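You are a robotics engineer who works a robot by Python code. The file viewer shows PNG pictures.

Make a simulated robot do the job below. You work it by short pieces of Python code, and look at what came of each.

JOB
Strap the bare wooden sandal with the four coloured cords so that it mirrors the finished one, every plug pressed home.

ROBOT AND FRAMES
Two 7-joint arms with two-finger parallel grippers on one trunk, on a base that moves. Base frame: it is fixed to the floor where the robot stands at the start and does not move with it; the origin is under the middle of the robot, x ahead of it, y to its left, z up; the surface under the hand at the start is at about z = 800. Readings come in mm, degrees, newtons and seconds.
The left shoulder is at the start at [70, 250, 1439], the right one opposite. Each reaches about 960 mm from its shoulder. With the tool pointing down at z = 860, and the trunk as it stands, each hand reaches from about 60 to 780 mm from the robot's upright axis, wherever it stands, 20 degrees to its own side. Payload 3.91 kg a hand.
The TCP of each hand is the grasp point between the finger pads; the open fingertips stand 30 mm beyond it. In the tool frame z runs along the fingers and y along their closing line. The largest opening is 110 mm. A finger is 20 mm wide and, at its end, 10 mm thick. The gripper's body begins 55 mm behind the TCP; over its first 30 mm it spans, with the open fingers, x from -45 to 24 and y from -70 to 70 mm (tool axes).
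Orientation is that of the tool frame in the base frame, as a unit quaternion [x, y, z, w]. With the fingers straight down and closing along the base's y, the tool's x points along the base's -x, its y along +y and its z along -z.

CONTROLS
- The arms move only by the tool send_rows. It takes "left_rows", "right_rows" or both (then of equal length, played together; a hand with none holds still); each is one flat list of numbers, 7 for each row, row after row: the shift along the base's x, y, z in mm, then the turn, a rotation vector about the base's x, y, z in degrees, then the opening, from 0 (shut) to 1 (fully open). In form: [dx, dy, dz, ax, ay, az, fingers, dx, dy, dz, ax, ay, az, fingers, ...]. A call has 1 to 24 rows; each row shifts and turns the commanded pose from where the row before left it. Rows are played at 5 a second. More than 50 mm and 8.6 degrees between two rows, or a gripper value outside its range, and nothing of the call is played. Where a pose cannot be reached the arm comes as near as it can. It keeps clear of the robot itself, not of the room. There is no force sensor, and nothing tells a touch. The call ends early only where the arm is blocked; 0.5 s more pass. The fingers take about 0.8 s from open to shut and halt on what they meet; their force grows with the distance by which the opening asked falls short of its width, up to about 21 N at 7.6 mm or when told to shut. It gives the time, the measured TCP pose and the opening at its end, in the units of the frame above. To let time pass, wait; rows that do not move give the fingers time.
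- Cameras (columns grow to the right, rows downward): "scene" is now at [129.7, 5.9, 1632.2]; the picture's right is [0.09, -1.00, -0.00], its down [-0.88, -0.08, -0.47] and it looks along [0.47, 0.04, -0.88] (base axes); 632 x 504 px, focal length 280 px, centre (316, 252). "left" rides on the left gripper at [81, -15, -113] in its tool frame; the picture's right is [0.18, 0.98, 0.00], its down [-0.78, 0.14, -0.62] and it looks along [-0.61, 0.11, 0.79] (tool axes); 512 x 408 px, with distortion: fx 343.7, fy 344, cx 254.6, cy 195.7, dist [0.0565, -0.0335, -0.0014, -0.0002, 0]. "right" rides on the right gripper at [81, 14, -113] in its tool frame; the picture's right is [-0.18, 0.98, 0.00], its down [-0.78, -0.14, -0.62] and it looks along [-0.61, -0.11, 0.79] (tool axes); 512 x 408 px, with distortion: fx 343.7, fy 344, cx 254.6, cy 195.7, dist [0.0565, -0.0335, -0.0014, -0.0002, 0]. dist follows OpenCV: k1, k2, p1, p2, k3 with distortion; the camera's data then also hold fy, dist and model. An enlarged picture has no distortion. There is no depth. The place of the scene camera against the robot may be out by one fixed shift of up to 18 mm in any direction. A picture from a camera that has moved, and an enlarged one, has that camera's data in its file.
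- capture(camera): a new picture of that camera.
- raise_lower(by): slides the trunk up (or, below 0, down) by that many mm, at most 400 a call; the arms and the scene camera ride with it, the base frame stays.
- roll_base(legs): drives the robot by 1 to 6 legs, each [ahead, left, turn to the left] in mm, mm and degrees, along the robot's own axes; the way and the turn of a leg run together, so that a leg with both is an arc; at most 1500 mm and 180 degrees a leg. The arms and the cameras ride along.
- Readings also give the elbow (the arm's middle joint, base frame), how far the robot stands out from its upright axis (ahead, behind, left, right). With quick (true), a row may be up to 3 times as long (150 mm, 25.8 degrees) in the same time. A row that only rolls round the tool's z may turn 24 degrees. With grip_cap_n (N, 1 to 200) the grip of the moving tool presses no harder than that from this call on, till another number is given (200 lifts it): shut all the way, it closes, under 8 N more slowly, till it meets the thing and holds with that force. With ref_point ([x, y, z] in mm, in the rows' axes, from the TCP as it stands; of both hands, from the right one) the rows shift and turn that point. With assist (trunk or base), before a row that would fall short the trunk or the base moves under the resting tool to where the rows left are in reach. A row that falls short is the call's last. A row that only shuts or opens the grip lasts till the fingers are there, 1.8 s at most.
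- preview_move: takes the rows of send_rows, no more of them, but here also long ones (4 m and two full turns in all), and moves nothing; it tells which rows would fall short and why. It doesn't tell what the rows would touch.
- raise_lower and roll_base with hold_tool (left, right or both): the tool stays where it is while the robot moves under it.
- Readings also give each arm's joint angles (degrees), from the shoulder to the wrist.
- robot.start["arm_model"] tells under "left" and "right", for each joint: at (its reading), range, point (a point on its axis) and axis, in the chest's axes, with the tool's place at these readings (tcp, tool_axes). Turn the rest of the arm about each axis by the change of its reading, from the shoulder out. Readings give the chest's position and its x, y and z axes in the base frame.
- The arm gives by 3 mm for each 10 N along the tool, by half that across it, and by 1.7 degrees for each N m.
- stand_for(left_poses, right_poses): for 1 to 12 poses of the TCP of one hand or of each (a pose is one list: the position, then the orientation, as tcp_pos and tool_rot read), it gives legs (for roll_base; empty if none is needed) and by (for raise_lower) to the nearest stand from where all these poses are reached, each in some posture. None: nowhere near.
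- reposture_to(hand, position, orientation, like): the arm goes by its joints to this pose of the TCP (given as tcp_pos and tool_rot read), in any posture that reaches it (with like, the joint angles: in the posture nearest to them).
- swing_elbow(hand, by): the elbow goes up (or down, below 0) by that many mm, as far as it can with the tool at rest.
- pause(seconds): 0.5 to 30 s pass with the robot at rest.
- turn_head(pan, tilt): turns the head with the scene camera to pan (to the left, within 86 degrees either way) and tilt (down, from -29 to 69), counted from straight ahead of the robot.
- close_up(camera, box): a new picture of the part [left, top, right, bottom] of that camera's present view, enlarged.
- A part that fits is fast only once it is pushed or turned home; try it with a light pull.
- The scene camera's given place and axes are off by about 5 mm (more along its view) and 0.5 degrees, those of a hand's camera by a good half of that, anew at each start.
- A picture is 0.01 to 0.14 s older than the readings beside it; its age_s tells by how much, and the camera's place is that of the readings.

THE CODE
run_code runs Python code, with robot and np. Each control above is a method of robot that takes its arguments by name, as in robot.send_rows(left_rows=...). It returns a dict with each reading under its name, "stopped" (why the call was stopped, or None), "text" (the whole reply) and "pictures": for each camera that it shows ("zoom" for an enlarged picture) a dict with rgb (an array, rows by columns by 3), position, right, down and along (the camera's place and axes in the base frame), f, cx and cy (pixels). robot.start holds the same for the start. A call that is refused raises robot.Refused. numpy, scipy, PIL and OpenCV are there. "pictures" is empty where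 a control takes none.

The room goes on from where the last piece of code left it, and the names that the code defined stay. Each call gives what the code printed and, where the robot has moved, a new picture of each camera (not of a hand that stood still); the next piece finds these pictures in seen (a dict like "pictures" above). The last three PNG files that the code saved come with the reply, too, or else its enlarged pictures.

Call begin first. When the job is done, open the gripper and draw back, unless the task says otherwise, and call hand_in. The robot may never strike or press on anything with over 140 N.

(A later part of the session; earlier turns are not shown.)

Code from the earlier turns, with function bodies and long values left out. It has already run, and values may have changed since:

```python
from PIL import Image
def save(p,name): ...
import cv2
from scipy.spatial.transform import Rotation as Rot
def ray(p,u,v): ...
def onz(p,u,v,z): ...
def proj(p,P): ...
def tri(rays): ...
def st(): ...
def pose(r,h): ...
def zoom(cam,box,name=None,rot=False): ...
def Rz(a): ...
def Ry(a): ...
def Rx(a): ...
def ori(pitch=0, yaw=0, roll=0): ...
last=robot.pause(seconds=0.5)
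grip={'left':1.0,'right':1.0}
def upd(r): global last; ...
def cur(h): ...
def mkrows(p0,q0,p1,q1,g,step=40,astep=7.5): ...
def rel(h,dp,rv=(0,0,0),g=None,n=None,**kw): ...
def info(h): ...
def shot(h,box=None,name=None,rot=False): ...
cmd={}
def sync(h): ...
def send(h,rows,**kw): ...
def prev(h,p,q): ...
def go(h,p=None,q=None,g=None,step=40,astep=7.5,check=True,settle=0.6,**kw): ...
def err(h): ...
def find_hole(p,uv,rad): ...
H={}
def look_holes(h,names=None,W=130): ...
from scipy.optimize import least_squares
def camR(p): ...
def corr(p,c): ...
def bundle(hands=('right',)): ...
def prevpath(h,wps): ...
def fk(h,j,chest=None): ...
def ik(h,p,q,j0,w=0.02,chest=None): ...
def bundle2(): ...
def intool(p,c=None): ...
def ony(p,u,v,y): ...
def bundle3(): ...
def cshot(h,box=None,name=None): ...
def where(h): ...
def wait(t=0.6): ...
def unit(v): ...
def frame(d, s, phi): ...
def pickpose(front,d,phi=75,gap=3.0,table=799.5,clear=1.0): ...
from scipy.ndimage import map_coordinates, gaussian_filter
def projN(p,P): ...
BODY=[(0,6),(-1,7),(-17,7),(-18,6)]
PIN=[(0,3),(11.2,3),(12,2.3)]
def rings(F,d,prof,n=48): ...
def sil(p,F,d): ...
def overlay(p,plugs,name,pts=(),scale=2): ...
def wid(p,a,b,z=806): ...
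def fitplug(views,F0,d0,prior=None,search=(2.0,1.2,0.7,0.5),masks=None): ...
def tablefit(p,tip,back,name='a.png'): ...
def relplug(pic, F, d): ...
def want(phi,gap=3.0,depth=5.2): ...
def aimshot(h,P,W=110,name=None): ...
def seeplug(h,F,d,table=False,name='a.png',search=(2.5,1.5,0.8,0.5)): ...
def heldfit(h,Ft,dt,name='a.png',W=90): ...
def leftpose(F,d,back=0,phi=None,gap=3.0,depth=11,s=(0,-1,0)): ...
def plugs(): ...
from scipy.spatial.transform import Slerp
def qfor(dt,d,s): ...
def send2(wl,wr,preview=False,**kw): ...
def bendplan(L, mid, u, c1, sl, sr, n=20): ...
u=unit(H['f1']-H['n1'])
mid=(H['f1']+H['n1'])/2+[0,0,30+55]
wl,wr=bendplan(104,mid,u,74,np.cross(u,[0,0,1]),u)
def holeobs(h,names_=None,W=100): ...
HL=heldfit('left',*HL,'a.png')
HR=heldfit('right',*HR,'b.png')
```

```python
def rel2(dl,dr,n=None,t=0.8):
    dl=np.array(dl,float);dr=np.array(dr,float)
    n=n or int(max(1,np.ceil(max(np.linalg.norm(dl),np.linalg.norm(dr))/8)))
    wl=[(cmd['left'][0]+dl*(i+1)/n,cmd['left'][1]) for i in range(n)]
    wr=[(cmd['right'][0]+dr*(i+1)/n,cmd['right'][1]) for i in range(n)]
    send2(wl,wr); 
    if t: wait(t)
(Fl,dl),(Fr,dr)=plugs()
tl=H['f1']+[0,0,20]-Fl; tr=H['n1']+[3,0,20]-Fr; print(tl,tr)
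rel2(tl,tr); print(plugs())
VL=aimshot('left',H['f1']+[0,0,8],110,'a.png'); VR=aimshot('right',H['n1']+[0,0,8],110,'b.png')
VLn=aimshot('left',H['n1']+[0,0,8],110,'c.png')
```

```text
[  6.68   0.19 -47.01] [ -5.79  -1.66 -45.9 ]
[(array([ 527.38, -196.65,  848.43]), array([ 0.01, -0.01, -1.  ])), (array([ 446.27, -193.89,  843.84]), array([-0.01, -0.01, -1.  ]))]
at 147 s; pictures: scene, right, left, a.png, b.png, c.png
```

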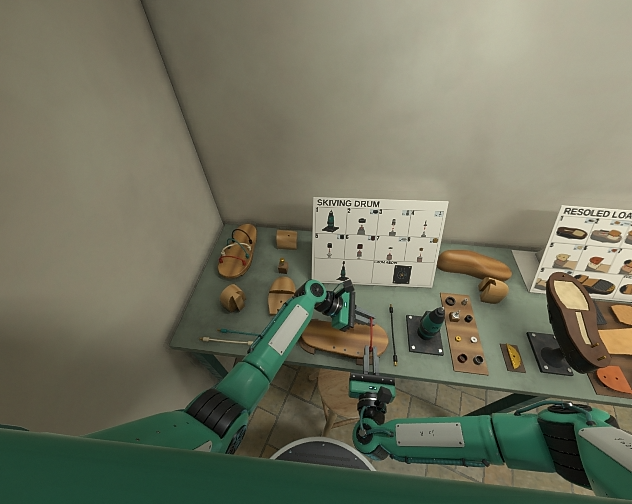

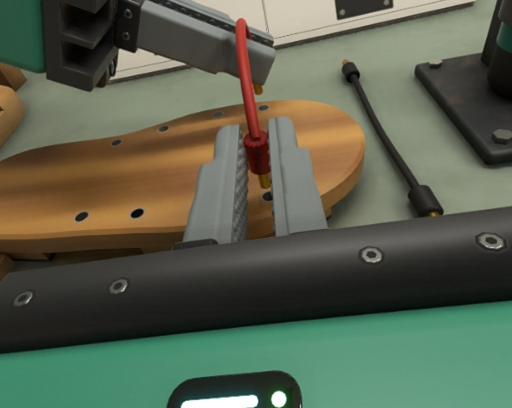

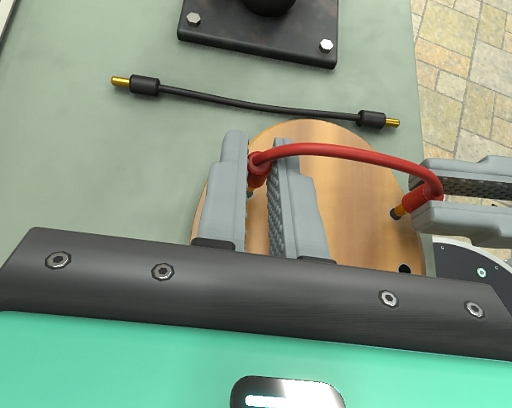

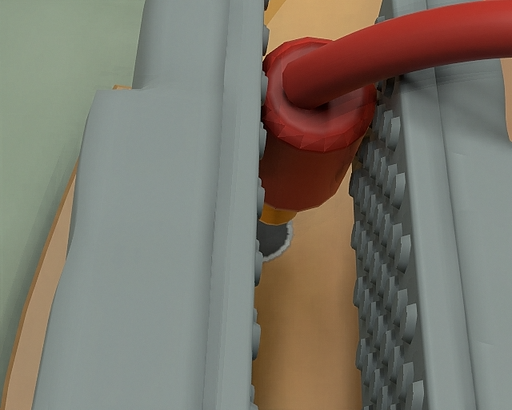

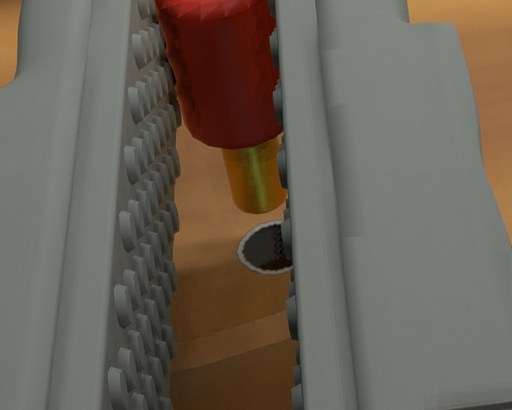

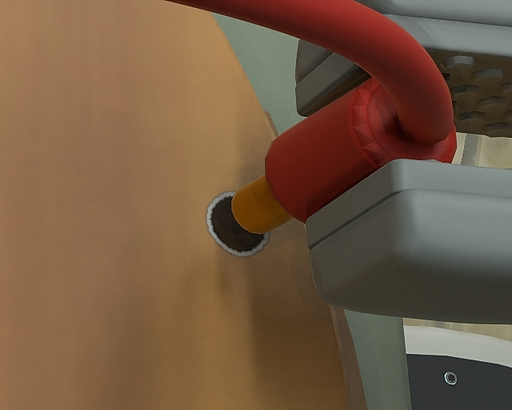

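```python
def hitbox(o,D,lo,hi):
    with np.errstate(divide='ignore',invalid='ignore'):
        t1=(lo-o)/D; t2=(hi-o)/D
    tn=np.minimum(t1,t2).max(-1); tf=np.maximum(t1,t2).min(-1)
    return (tn<tf)&(tf>0),tn
def blocked(pic,uv,dist,TP,m=0.3):
    o,D=ray(pic,*uv)
    for h,(p,q) in TP.items():
        w=last[h+'_gripper_width']/2; oo=q.inv().apply(o-p); dd=q.inv().apply(D); mm=m if pic.get('cam')==h else m+0.9
        for lo,hi in(([-10,w,-2],[10,w+10,30]),([-12.5,w+1,-55],[12.5,w+15,0])):
            for sg in(1,-1):
                l=np.array(lo,float)-mm; u=np.array(hi,float)+mm
                if sg<0: l[1],u[1]=-u[1],-l[1]
                hit,tn=hitbox(oo,dd,l,u)
                if hit and tn<dist: return True
        hit,tn=hitbox(oo,dd,np.array([-45,-70,-110.]),np.array([25,70,-54.]))
        if hit and tn<dist: return True
    return False
def toolpose(pic):
    t=intool(pic); q=camR(pic)*camR(t).inv(); return np.array(pic['position'])-q.apply(t['position']),q
FILLED=set()
def locate(h,show=None,skip=()):
    # pose correction of a hand camera from the rims of the empty holes
    base=cshot(h); TP={k:cur(k) for k in cmd}; TP[h]=toolpose(base); V=[]
    for n in H:
        if n in FILLED or n in skip: continue
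        uv=proj(base,H[n])
        if not(8<uv[0]<504 and 6<uv[1]<262) or (H[n]-base['position'])@base['along']<0: continue
        l=np.clip(uv[0]-45,0,512-90); t=np.clip(uv[1]-36,0,408-72)
        z=cshot(h,[l,t,l+90,t+72]); a=gaussian_filter(np.asarray(z['rgb']).astype(float),(1.2,1.2,0))
        V.append((n,z,(a[...,0]-a[...,2])/(a.sum(-1)+30)))
    c=np.zeros(6); ang=np.linspace(0,2*np.pi,36,endpoint=False); E=np.stack([np.cos(ang),np.sin(ang),0*ang],-1)
    for it,sr in enumerate((3.2,3.2,1.5,0.8,0.5)):
        M=[]
        for vi,(n,z,ch) in enumerate(V):
            zz=corr(z,c); U=projN(zz,H[n]+4.25*E); U2=projN(zz,H[n]+4.35*E); T=np.roll(U,-1,0)-np.roll(U,1,0)
            k=z['f']/np.linalg.norm(H[n]-zz['position'])
            for i in range(36):
                if blocked(z,U[i],np.linalg.norm(H[n]-z['position']),TP): continue
                nr=unit([T[i,1],-T[i,0]]); nr=nr*np.sign(nr@(U2[i]-U[i]))
                ss=np.arange(-sr*k,sr*k+.01,0.5); line=U[i]+ss[:,None]*nr
                if line.min()<0 or line[:,0].max()>511 or line[:,1].max()>407: continue
                pr=map_coordinates(ch,[line[:,1],line[:,0]],order=1); g=np.gradient(pr); b=int(np.argmax(g))
                if g[b]<0.007 or b in(0,len(ss)-1) or pr[max(0,b-6)]>0.11: continue
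                M.append((vi,i,line[b],nr/k))
        if len(M)<12: return np.zeros(6),{}
        sc=0.2*sr
        def res(c):
            U=[projN(corr(z,c),H[n]+4.25*E) for n,z,ch in V]
            r=np.array([(U[vi][i]-u)@nr/sc for vi,i,u,nr in M]); r=np.sign(r)*np.sqrt(np.log1p(r**2))
            return np.r_[r,c[:3]/1.2,c[3:]/0.12]
        so=least_squares(res,c); c=so.x
    used={}
    for (vi,i,u,nr),r in zip(M,so.fun): used[V[vi][0]]=used.get(V[vi][0],0)+int(abs(r)<1.2)
    return c,used
def measure(tag=None,hands=('left','right'),cams=('left','right'),locs=None,search=(1.8,1.0,0.6)):
    global LOC
    LOC={}
    for h in cams:
        c,used=locate(h); LOC[h]=c; print('loc',h,c,used)
    bases={h:corr(cshot(h),LOC[h]) for h in cams}; TP={h:(toolpose(bases[h]) if h in cams else cur(h)) for h in cmd}
    out={}; tiles=[]
    for h in hands:
        Ft,dt={'left':HL,'right':HR}[h]; F=TP[h][0]+TP[h][1].apply(Ft); d=TP[h][1].apply(dt); views=[]
        for k in cams:
            uv=proj(bases[k],F)
            if not(5<uv[0]<507 and 5<uv[1]<260): continue
            l=np.clip(uv[0]-50,0,412); t=np.clip(uv[1]-40,0,328)
            views.append(corr(cshot(k,[l,t,l+100,t+80]),LOC[k]))
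        masks=[(lambda u,si,v=v:not blocked(v,u,np.linalg.norm(F-(9 if si==0 else -8)*d-v['position'])+3,TP)) for v in views]
        F2,d2,n,e=fitplug(views,F,d,prior=lambda F_,d_:list((F_-F)/0.7)+list((d_-d)/0.02),search=search,masks=masks)
        hn=TGT[h]; tip=F2+12*d2; out[h]=(F2,d2)
        print(h,'tip-hole',tip-H[hn],'own view',F+12*d-H[hn],'d',np.round(d2,3).tolist(),n,e)
        row=[overlay(v,[(F2,d2)],'/tmp/o.png',pts=[H[hn]],scale=1)[:408,:512] for v in views]
        while len(row)<2: row.append(np.zeros_like(row[0]))
        tiles.append(np.hstack(row))
    Image.fromarray(np.vstack(tiles)).save(tag or 'm.png'); return out
TGT={'left':'f1','right':'n1'}
import time; t0=time.time(); Mz=measure(); print(time.time()-t0)
```

```text
loc left [-1.08  0.46  1.19 -0.02 -0.05  0.06] {'n1': 20, 'f1': 10}
loc right [-1.51  1.47 -0.6   0.1   0.14  0.  ] {'n1': 21, 'n3': 36, 'n4': 35, 'f1': 36, 'f2': 36, 'f3': 36, 'f4': 36}
left tip-hole [-0.21  1.23 10.06] own view [-0.69  0.35  8.17] d [0.016, -0.01, -1.0] 40 0.052
right tip-hole [2.71 0.79 4.29] own view [2.83 0.75 4.15] d [-0.007, -0.003, -1.0] 96 0.041
23.000778436660767
at 147 s; pictures: o.png, m.png
```

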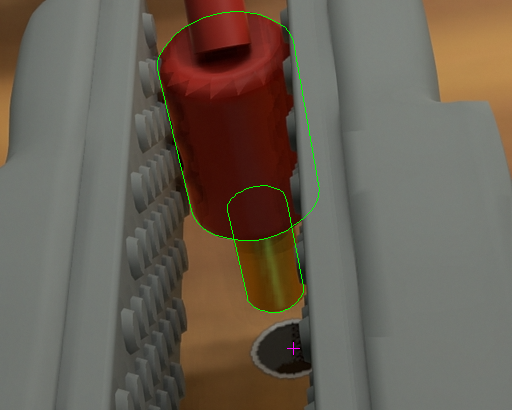

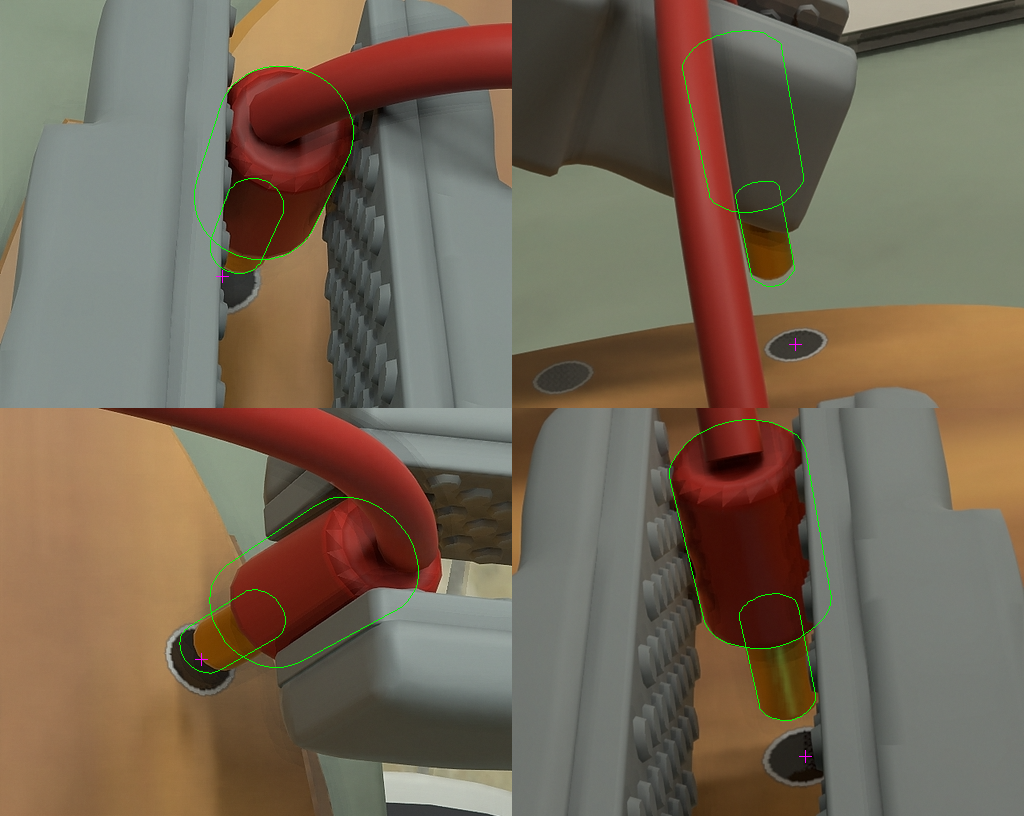

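```python
def measure(tag=None,hands=('left','right'),cams=('left','right'),search=(2.0,1.2,0.7,0.5),update=False,reuse=False):
    global LOC,HL,HR
    if not reuse:
        LOC={}
        for h in cams:
            c,used=locate(h); LOC[h]=c; print('loc',h,c,used)
    bases={h:corr(cshot(h),LOC[h]) for h in cams}; TP={h:(toolpose(bases[h]) if h in cams else cur(h)) for h in cmd}
    out={}; tiles=[]
    for h in hands:
        Ft,dt={'left':HL,'right':HR}[h]; F=TP[h][0]+TP[h][1].apply(Ft); d=TP[h][1].apply(dt); views=[]
        for k in cams:
            uv=proj(bases[k],F)
            if not(5<uv[0]<507 and 5<uv[1]<260): continue
            l=np.clip(uv[0]-50,0,412); t=np.clip(uv[1]-40,0,328)
            views.append(corr(cshot(k,[l,t,l+100,t+80]),LOC[k]))
        masks=[(lambda u,si,v=v:not blocked(v,u,np.linalg.norm(F-(9 if si==0 else -8)*d-v['position'])+3,TP)) for v in views]
        F2,d2,n,e=fitplug(views,F,d,prior=lambda F_,d_:list((F_-F)/1.0)+list((d_-d)/0.02),search=search,masks=masks)
        hn=TGT[h]; tip=F2+12*d2; out[h]=(F2,d2); new=(TP[h][1].inv().apply(F2-TP[h][0]),TP[h][1].inv().apply(d2))
        print(h,'tip-hole',tip-H[hn],'own',F+12*d-H[hn],'d',np.round(d2,3).tolist(),n,e,'in tool',new[0])
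        if update:
            if h=='left': HL=new
            else: HR=new
        row=[ov(v,[(F2,d2)],[H[hn]])[:408,:512] for v in views]
        while len(row)<2: row.append(np.zeros_like(row[0]))
        tiles.append(np.hstack(row))
    Image.fromarray(np.vstack(tiles)).save(tag or 'm.png'); return out
def ov(p,pl,pts=()):
    a=np.ascontiguousarray(np.asarray(p['rgb']).astype(np.uint8)).copy()
    for F,d in pl:
        for uv,_ in sil(p,F,d): cv2.polylines(a,[np.round(uv).astype(np.int32)],True,(0,255,0),1)
    for P in pts:
        u,v=proj(p,P); cv2.drawMarker(a,(int(round(u)),int(round(v))),(255,0,255),cv2.MARKER_CROSS,12,1)
    return a
K=0.985
BODY[:]=[(s_*K,r_*K) for s_,r_ in[(0,5),(-1,6),(-17,6),(-18,5)]]; PIN[:]=[(s_*K,r_*K) for s_,r_ in[(0,2.8),(11,2.8),(12,1.9)]]
for h in('left','right'):
    c=intool(shot(h))['position']; Ft,dt={'left':HL,'right':HR}[h]; Ft=c+(Ft-c)*K
    if h=='left': HL=(Ft,dt)
    else: HR=(Ft,dt)
Mz=measure(reuse=True)
```

```text
left tip-hole [-0.35  1.41 10.89] own [-0.42  1.42 10.48] d [0.008, -0.014, -1.0] 63 0.043 in tool [-12.22  -0.03  26.21]
right tip-hole [1.75 0.77 5.42] own [0.92 0.63 5.71] d [0.021, 0.003, -1.0] 104 0.054 in tool [-13.48  -0.22  28.15]
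at 147 s; pictures: m.png
```

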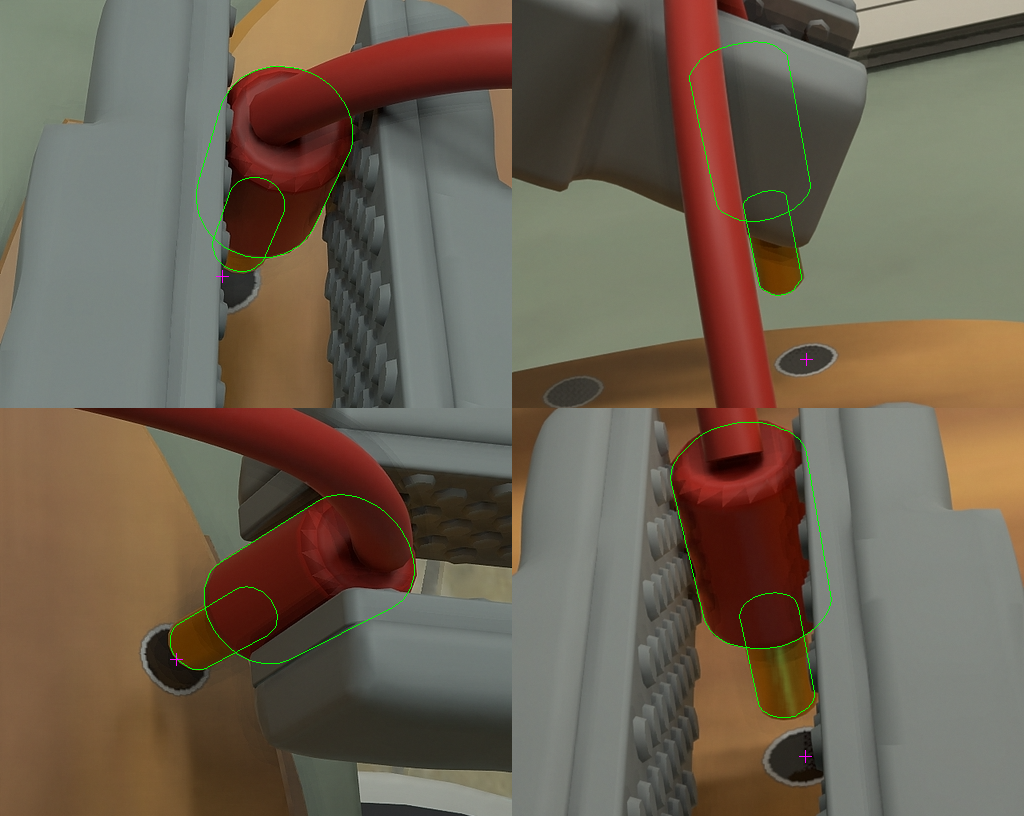

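```python
def togo(M,h,zt): 
    F,d=M[h]; return H[TGT[h]]+[0,0,zt]-(F+11.8*d)
Mz=measure(reuse=True,update=True)
rel2(togo(Mz,'left',1.5),togo(Mz,'right',1.5),n=3)
Mz=measure()
```

```text
left tip-hole [-0.35  1.4  10.9 ] own [-0.42  1.42 10.48] d [0.008, -0.015, -1.0] 63 0.042 in tool [-12.21  -0.03  26.2 ]
right tip-hole [1.74 0.76 5.42] own [0.92 0.63 5.71] d [0.021, 0.003, -1.0] 105 0.061 in tool [-13.48  -0.21  28.14]
loc left [ 0.8   0.3  -1.13 -0.01  0.05  0.01] {'n1': 23, 'f1': 10}
loc right [-1.32  1.97 -0.2   0.01  0.11  0.01] {'n1': 14, 'n3': 36, 'n4': 36, 'f1': 27, 'f2': 36, 'f3': 36, 'f4': 36}
left tip-hole [ 0.18 -0.68  0.69] own [ 0.15 -0.78  0.69] d [0.007, -0.01, -1.0] 63 0.029 in tool [-12.23  -0.06  26.15]
right tip-hole [0.26 0.67 2.61] own [0.11 0.65 2.58] d [0.031, 0.005, -0.999] 103 0.051 in tool [-13.46  -0.22  28.17]
at 149 s; pictures: scene, left, m.png
```

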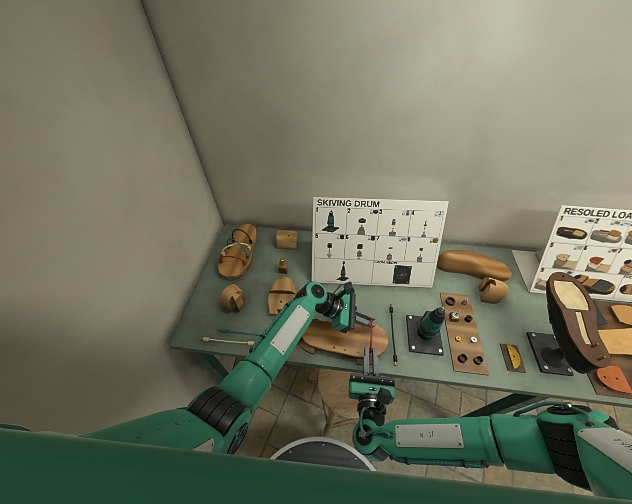

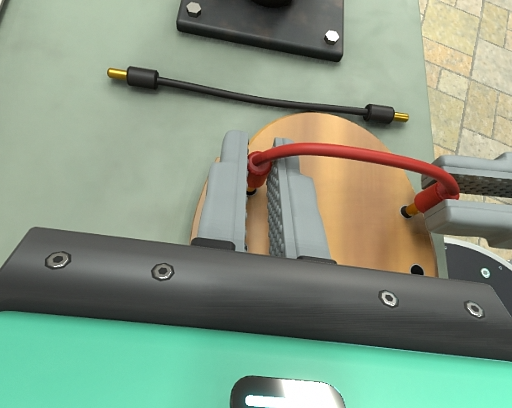

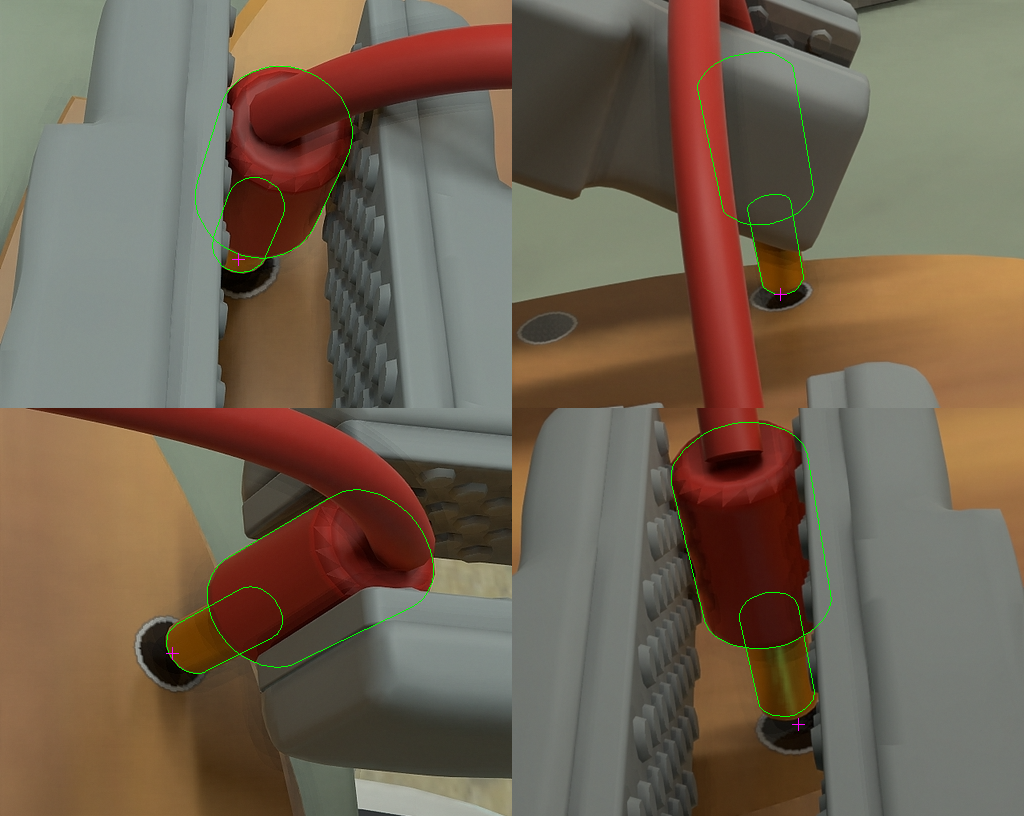

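```python
rel2([-0.1,0.5,0],[-0.2,-0.6,-1.8],n=1,t=0.5)
rel2([0,0,-4.7],[0,0,-4.8],n=4)
Mz=measure(search=(1.2,0.7,0.5))
```

```text
loc left [-0.96  2.75 -0.74 -0.11 -0.02  0.2 ] {'n1': 18, 'f1': 4, 'f2': 3}
loc right [-2.56  0.1  -0.36  0.02  0.29  0.2 ] {'n1': 10, 'n3': 36, 'n4': 36, 'f1': 12, 'f2': 36, 'f3': 36, 'f4': 36}
left tip-hole [ 0.04  0.35 -1.16] own [-0.1   0.32 -2.92] d [0.007, -0.052, -0.999] 54 0.046 in tool [-10.95  -0.18  24.91]
right tip-hole [ 0.46  0.07 -2.29] own [ 0.19  0.11 -2.55] d [0.036, -0.004, -0.999] 106 0.076 in tool [-13.22  -0.27  28.2 ]
at 152 s; pictures: scene, right, left, m.png
```

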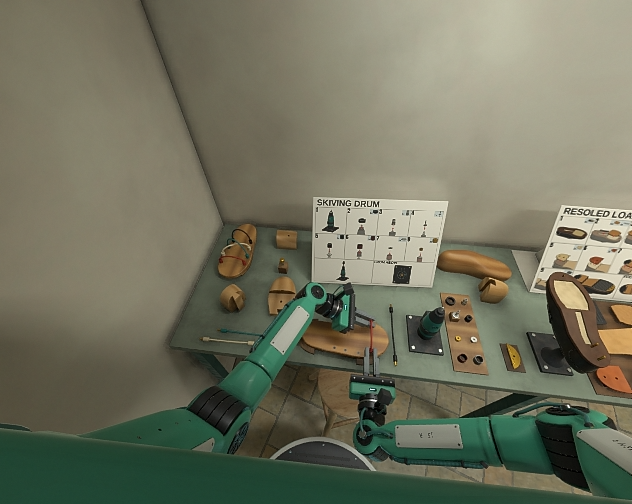

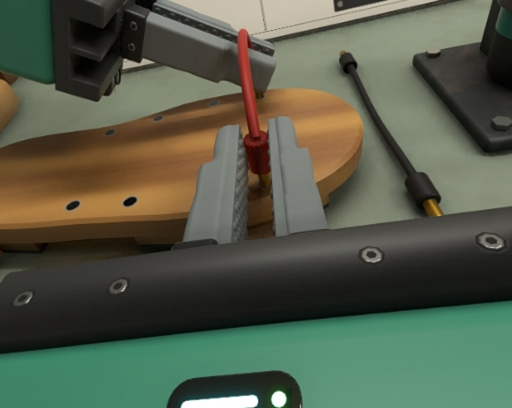

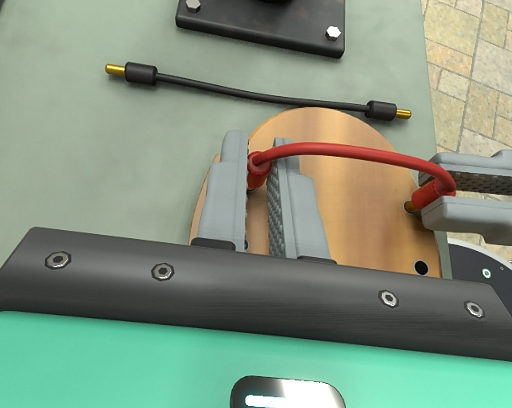

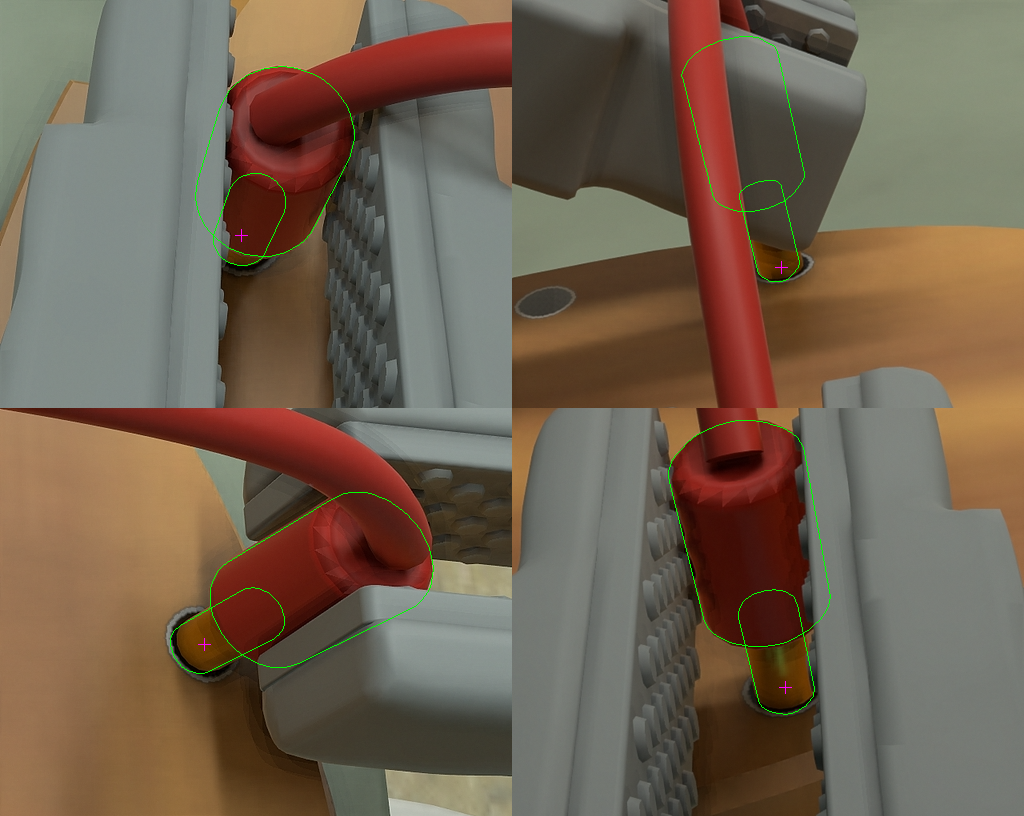

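```python
def look(name='m.png',loc=True,W=80):
    global LOC
    if loc:
        for h in('left','right'): LOC[h],used=locate(h,skip=tuple(TGT.values())) if h=='right' else locate(h)
    tiles=[]; bases={h:corr(cshot(h),LOC[h]) for h in LOC}
    for h in('left','right'):
        Ft,dt={'left':HL,'right':HR}[h]; p,q=toolpose(bases[h]); F=p+q.apply(Ft); d=q.apply(dt); print(h,'front-hole',F-H[TGT[h]],'w',last[h+'_gripper_width'])
        row=[]
        for k in('left','right'):
            uv=proj(bases[k],H[TGT[h]]+[0,0,9]); l=np.clip(uv[0]-W/2,0,512-W); t=np.clip(uv[1]-W*.4,0,408-W*.8)
            v=corr(cshot(k,[l,t,l+W,t+W*.8]),LOC[k]); a=ov(v,[(F,d)] if k==h else [])[:408,:512]
            row.append(a)
        tiles.append(np.hstack(row))
    a=np.vstack(tiles); a=(255*(a/255.)**0.75).astype(np.uint8); Image.fromarray(a).save(name)
rel2([0,0,-5.5],[0,0,-6],n=5); look()
```

```text
left front-hole [-0.04 -1.56  5.73] w 11.0
right front-hole [-0.19 -0.02  5.05] w 10.6
at 154 s; pictures: scene, right, left, m.png
```

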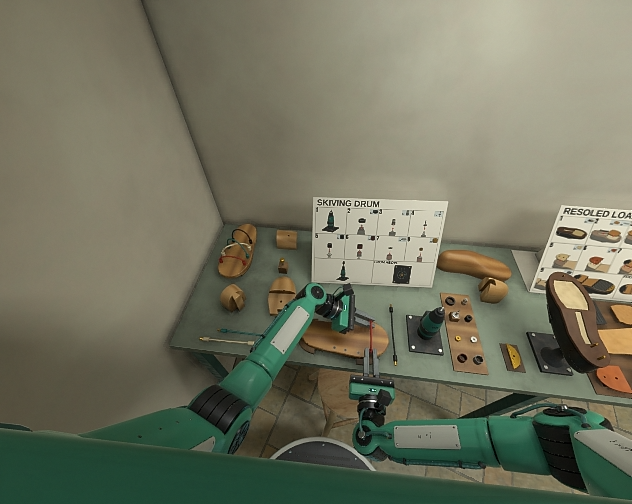

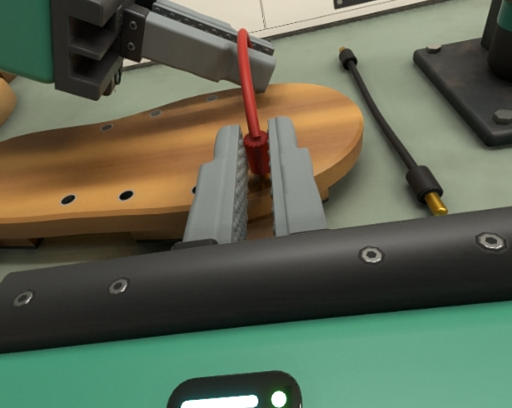

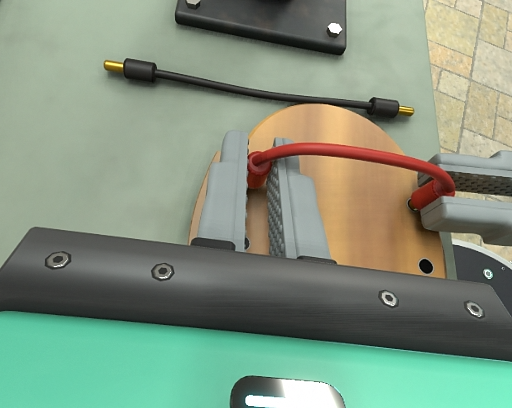

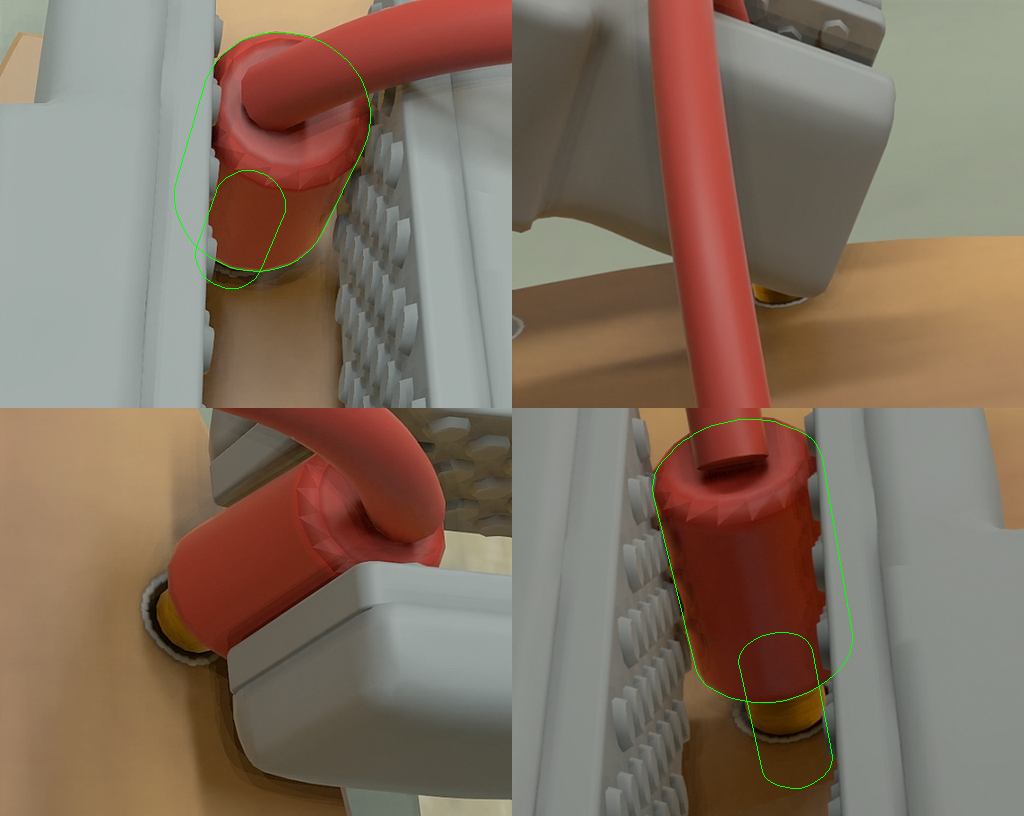

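```python
rel2([0,0,-2],[0,0,-6],n=4,t=0.5); rel2([0,0,-4.5],[0,0,0],n=4); look(); print(err('left'),err('right'))
```

```text
left front-hole [ 0.8  -1.8   0.66] w 11.0
right front-hole [-0.1   0.01  0.11] w 10.6
(array([-0.5, -0.9,  3. ]), [-0.54, -0.32, 0.3]) (array([-0.1, -0.2,  4.1]), [0.47, -0.64, 0.28])
at 158 s; pictures: scene, right, left, m.png
```

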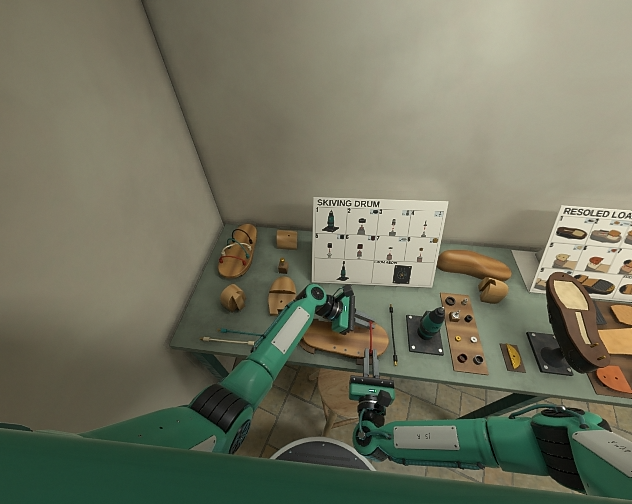

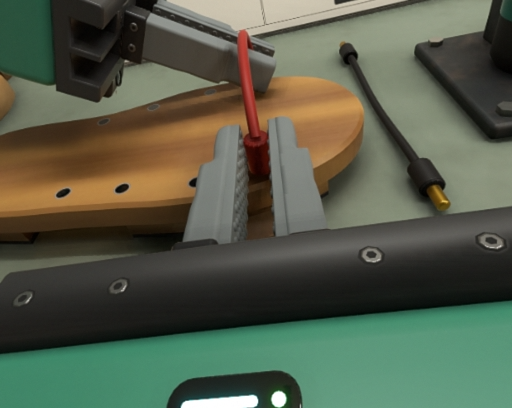

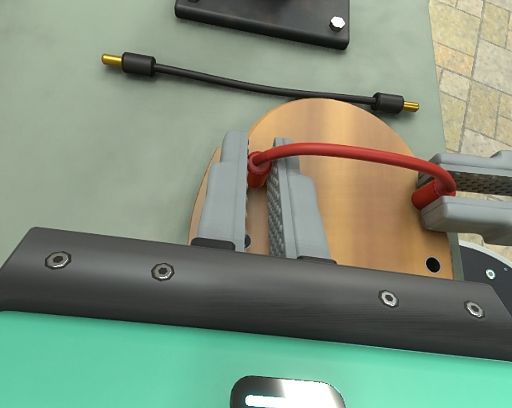

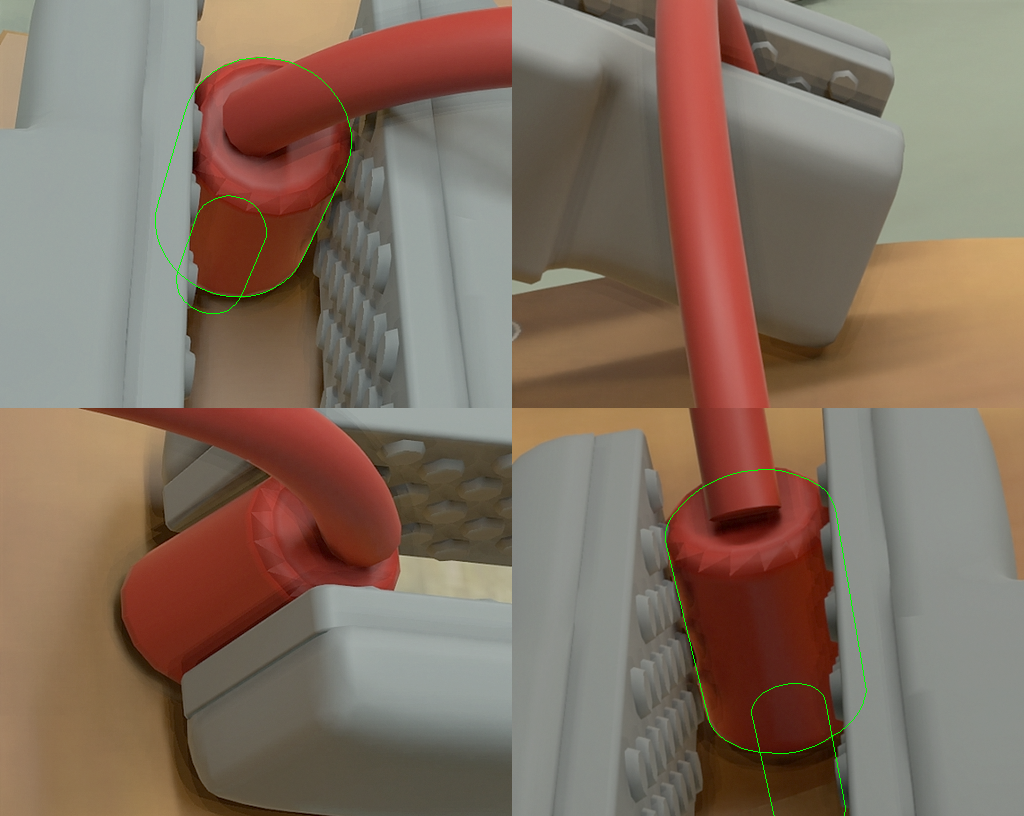

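```python
rel2([0,0,-2],[0,0,-2],n=2); look(); print(err('left'),err('right'))
```

```text
left front-hole [-0.5  -1.32 -0.14] w 11.0
right front-hole [-0.07  0.03 -0.42] w 10.6
(array([-0.6, -0.7,  4.8]), [-0.87, -0.35, 0.23]) (array([ 0.7, -1.5,  5.5]), [0.38, -0.8, 0.2])
at 159 s; pictures: scene, m.png
```

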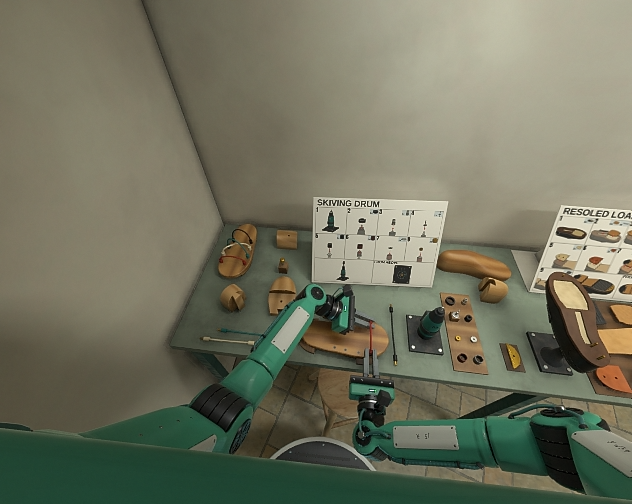

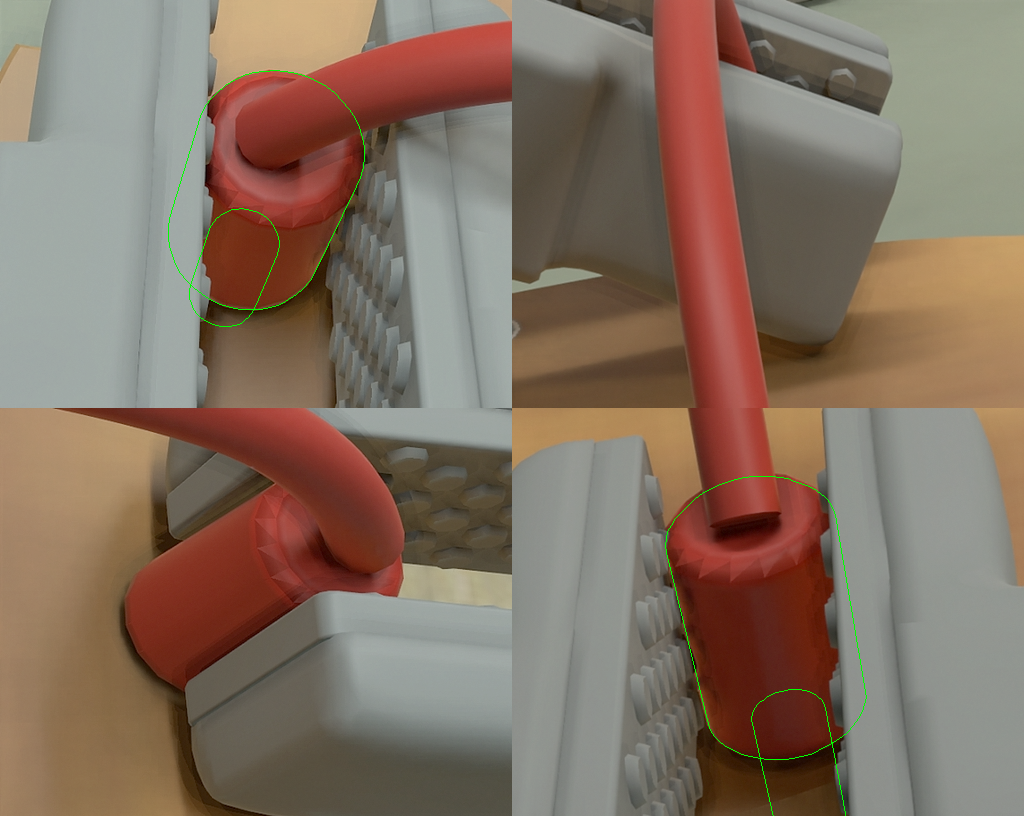

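```python
rel2([0,0,3.5],[0,0,3.5],n=2,t=0.5)
rel('left',[0,0,0],g=0.19); wait()
rel('left',[0,0,4]); wait(); look('a.png',loc=False)
rel('left',[0,0,0],g=0); wait(); 
rel('left',[0,0,-4],n=4); wait(); print(err('left'))
look('b.png',loc=False)
```

```text
left front-hole [-0.45  0.57  1.93] w 21.0
right front-hole [0.65 0.17 0.86] w 10.6
(array([ 0.2, -0. ,  5.1]), [-0.36, -0.08, 0.07])
left front-hole [-1.14 -0.09  2.76] w 10.9
right front-hole [0.64 0.19 0.84] w 10.6
at 165 s; pictures: scene, a.png, b.png
```

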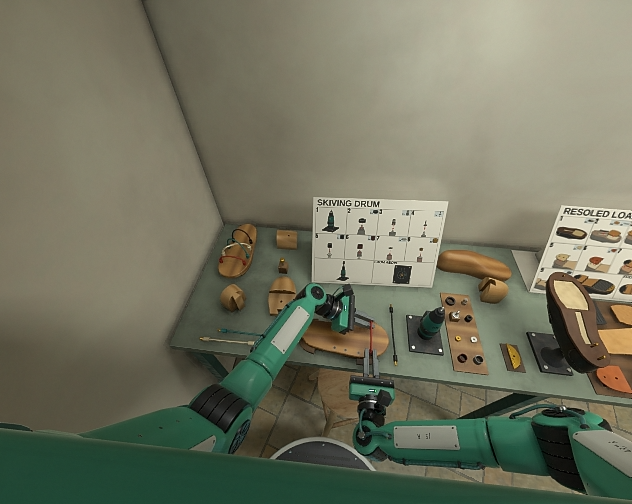

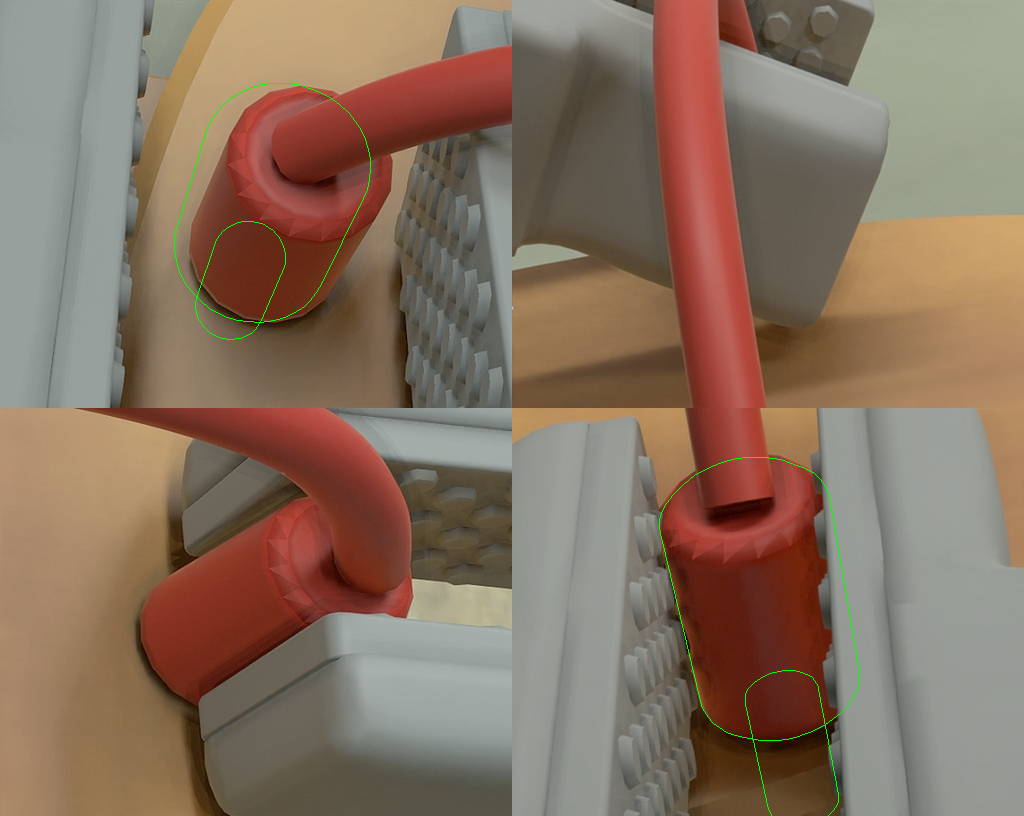

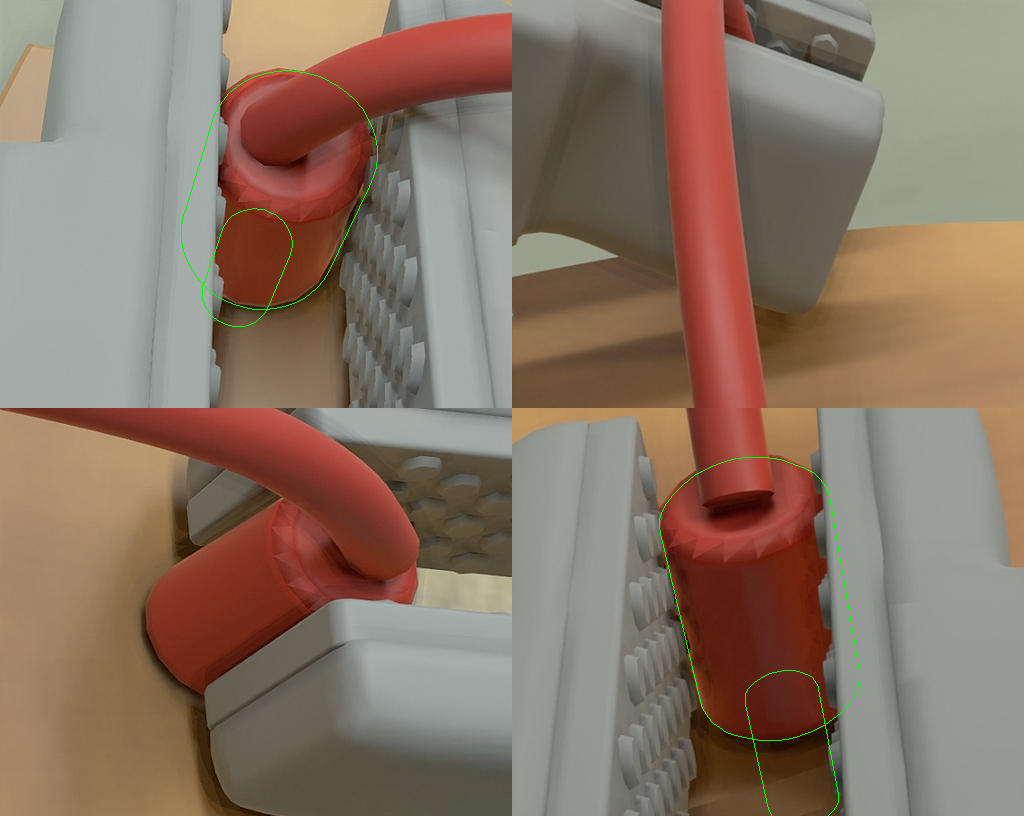

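```python
rel('left',[0,0,3.5]); wait(0.5)
def open2(g):
    grip['left']=grip['right']=g; send2([cmd['left']],[cmd['right']]); wait(0.6)
open2(0.2)
rel2([0,22,12],[-25,0,4],n=4,t=0)
rel2([0,25,25],[-5,0,0],n=3,t=1.0)
open2(0.5)
FILLED|={'f1','n1'}
def inspect(holes,name='m.png',cams=('left','right'),W=70):
    for h in cams:
        LOC[h],used=locate(h); print(h,LOC[h],used)
    bases={h:corr(cshot(h),LOC[h]) for h in cams}; TP={h:cur(h) for h in cmd}; tiles=[]
    for n in holes:
        views=[]
        for k in cams:
            uv=proj(bases[k],H[n]+[0,0,9])
            if not(5<uv[0]<507 and 5<uv[1]<255): continue
            l=np.clip(uv[0]-W/2,0,512-W); t=np.clip(uv[1]-W*.4,0,408-W*.8)
            views.append(corr(cshot(k,[l,t,l+W,t+W*.8]),LOC[k]))
        if not views: continue
        F=H[n].copy(); d=np.array([0,0,-1.])
        masks=[(lambda u,si,v=v:si==0 and not blocked(v,u,np.linalg.norm(F-v['position']),TP)) for v in views]
        F2,d2,m,e=fitplug(views,F,d,prior=lambda F_,d_:list((F_-F)[:2]/0.5),search=(2,1.2,0.7,0.5),masks=masks)
        print(n,'front-hole',F2-H[n],'tilt',np.round(np.degrees(d2[:2]),1),m,e,len(views))
        row=[np.asarray(v['rgb']).astype(np.uint8)[:408,:512] for v in views]
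        while len(row)<len(cams): row.append(np.zeros_like(row[0]))
        tiles.append(np.hstack(row))
    a=np.vstack(tiles); a=(255*(a/255.)**0.75).astype(np.uint8); Image.fromarray(a).save(name)
inspect(['f1','n1'])
```

```text
left [-1.23  1.06 -1.84 -0.16  0.11  0.52] {'n2': 32, 'f2': 36, 'f3': 17}
right [-3.29  0.62  0.25  0.05  0.39  0.23] {'n2': 23, 'n3': 36, 'n4': 36, 'f2': 36, 'f3': 36, 'f4': 36}
f1 front-hole [-0.2   0.13  0.15] tilt [2.2 0. ] 144 0.052 2
n1 front-hole [ 0.31 -0.01 -0.11] tilt [-1.9  0.3] 151 0.049 2
at 172 s; pictures: scene, right, left, m.png
```

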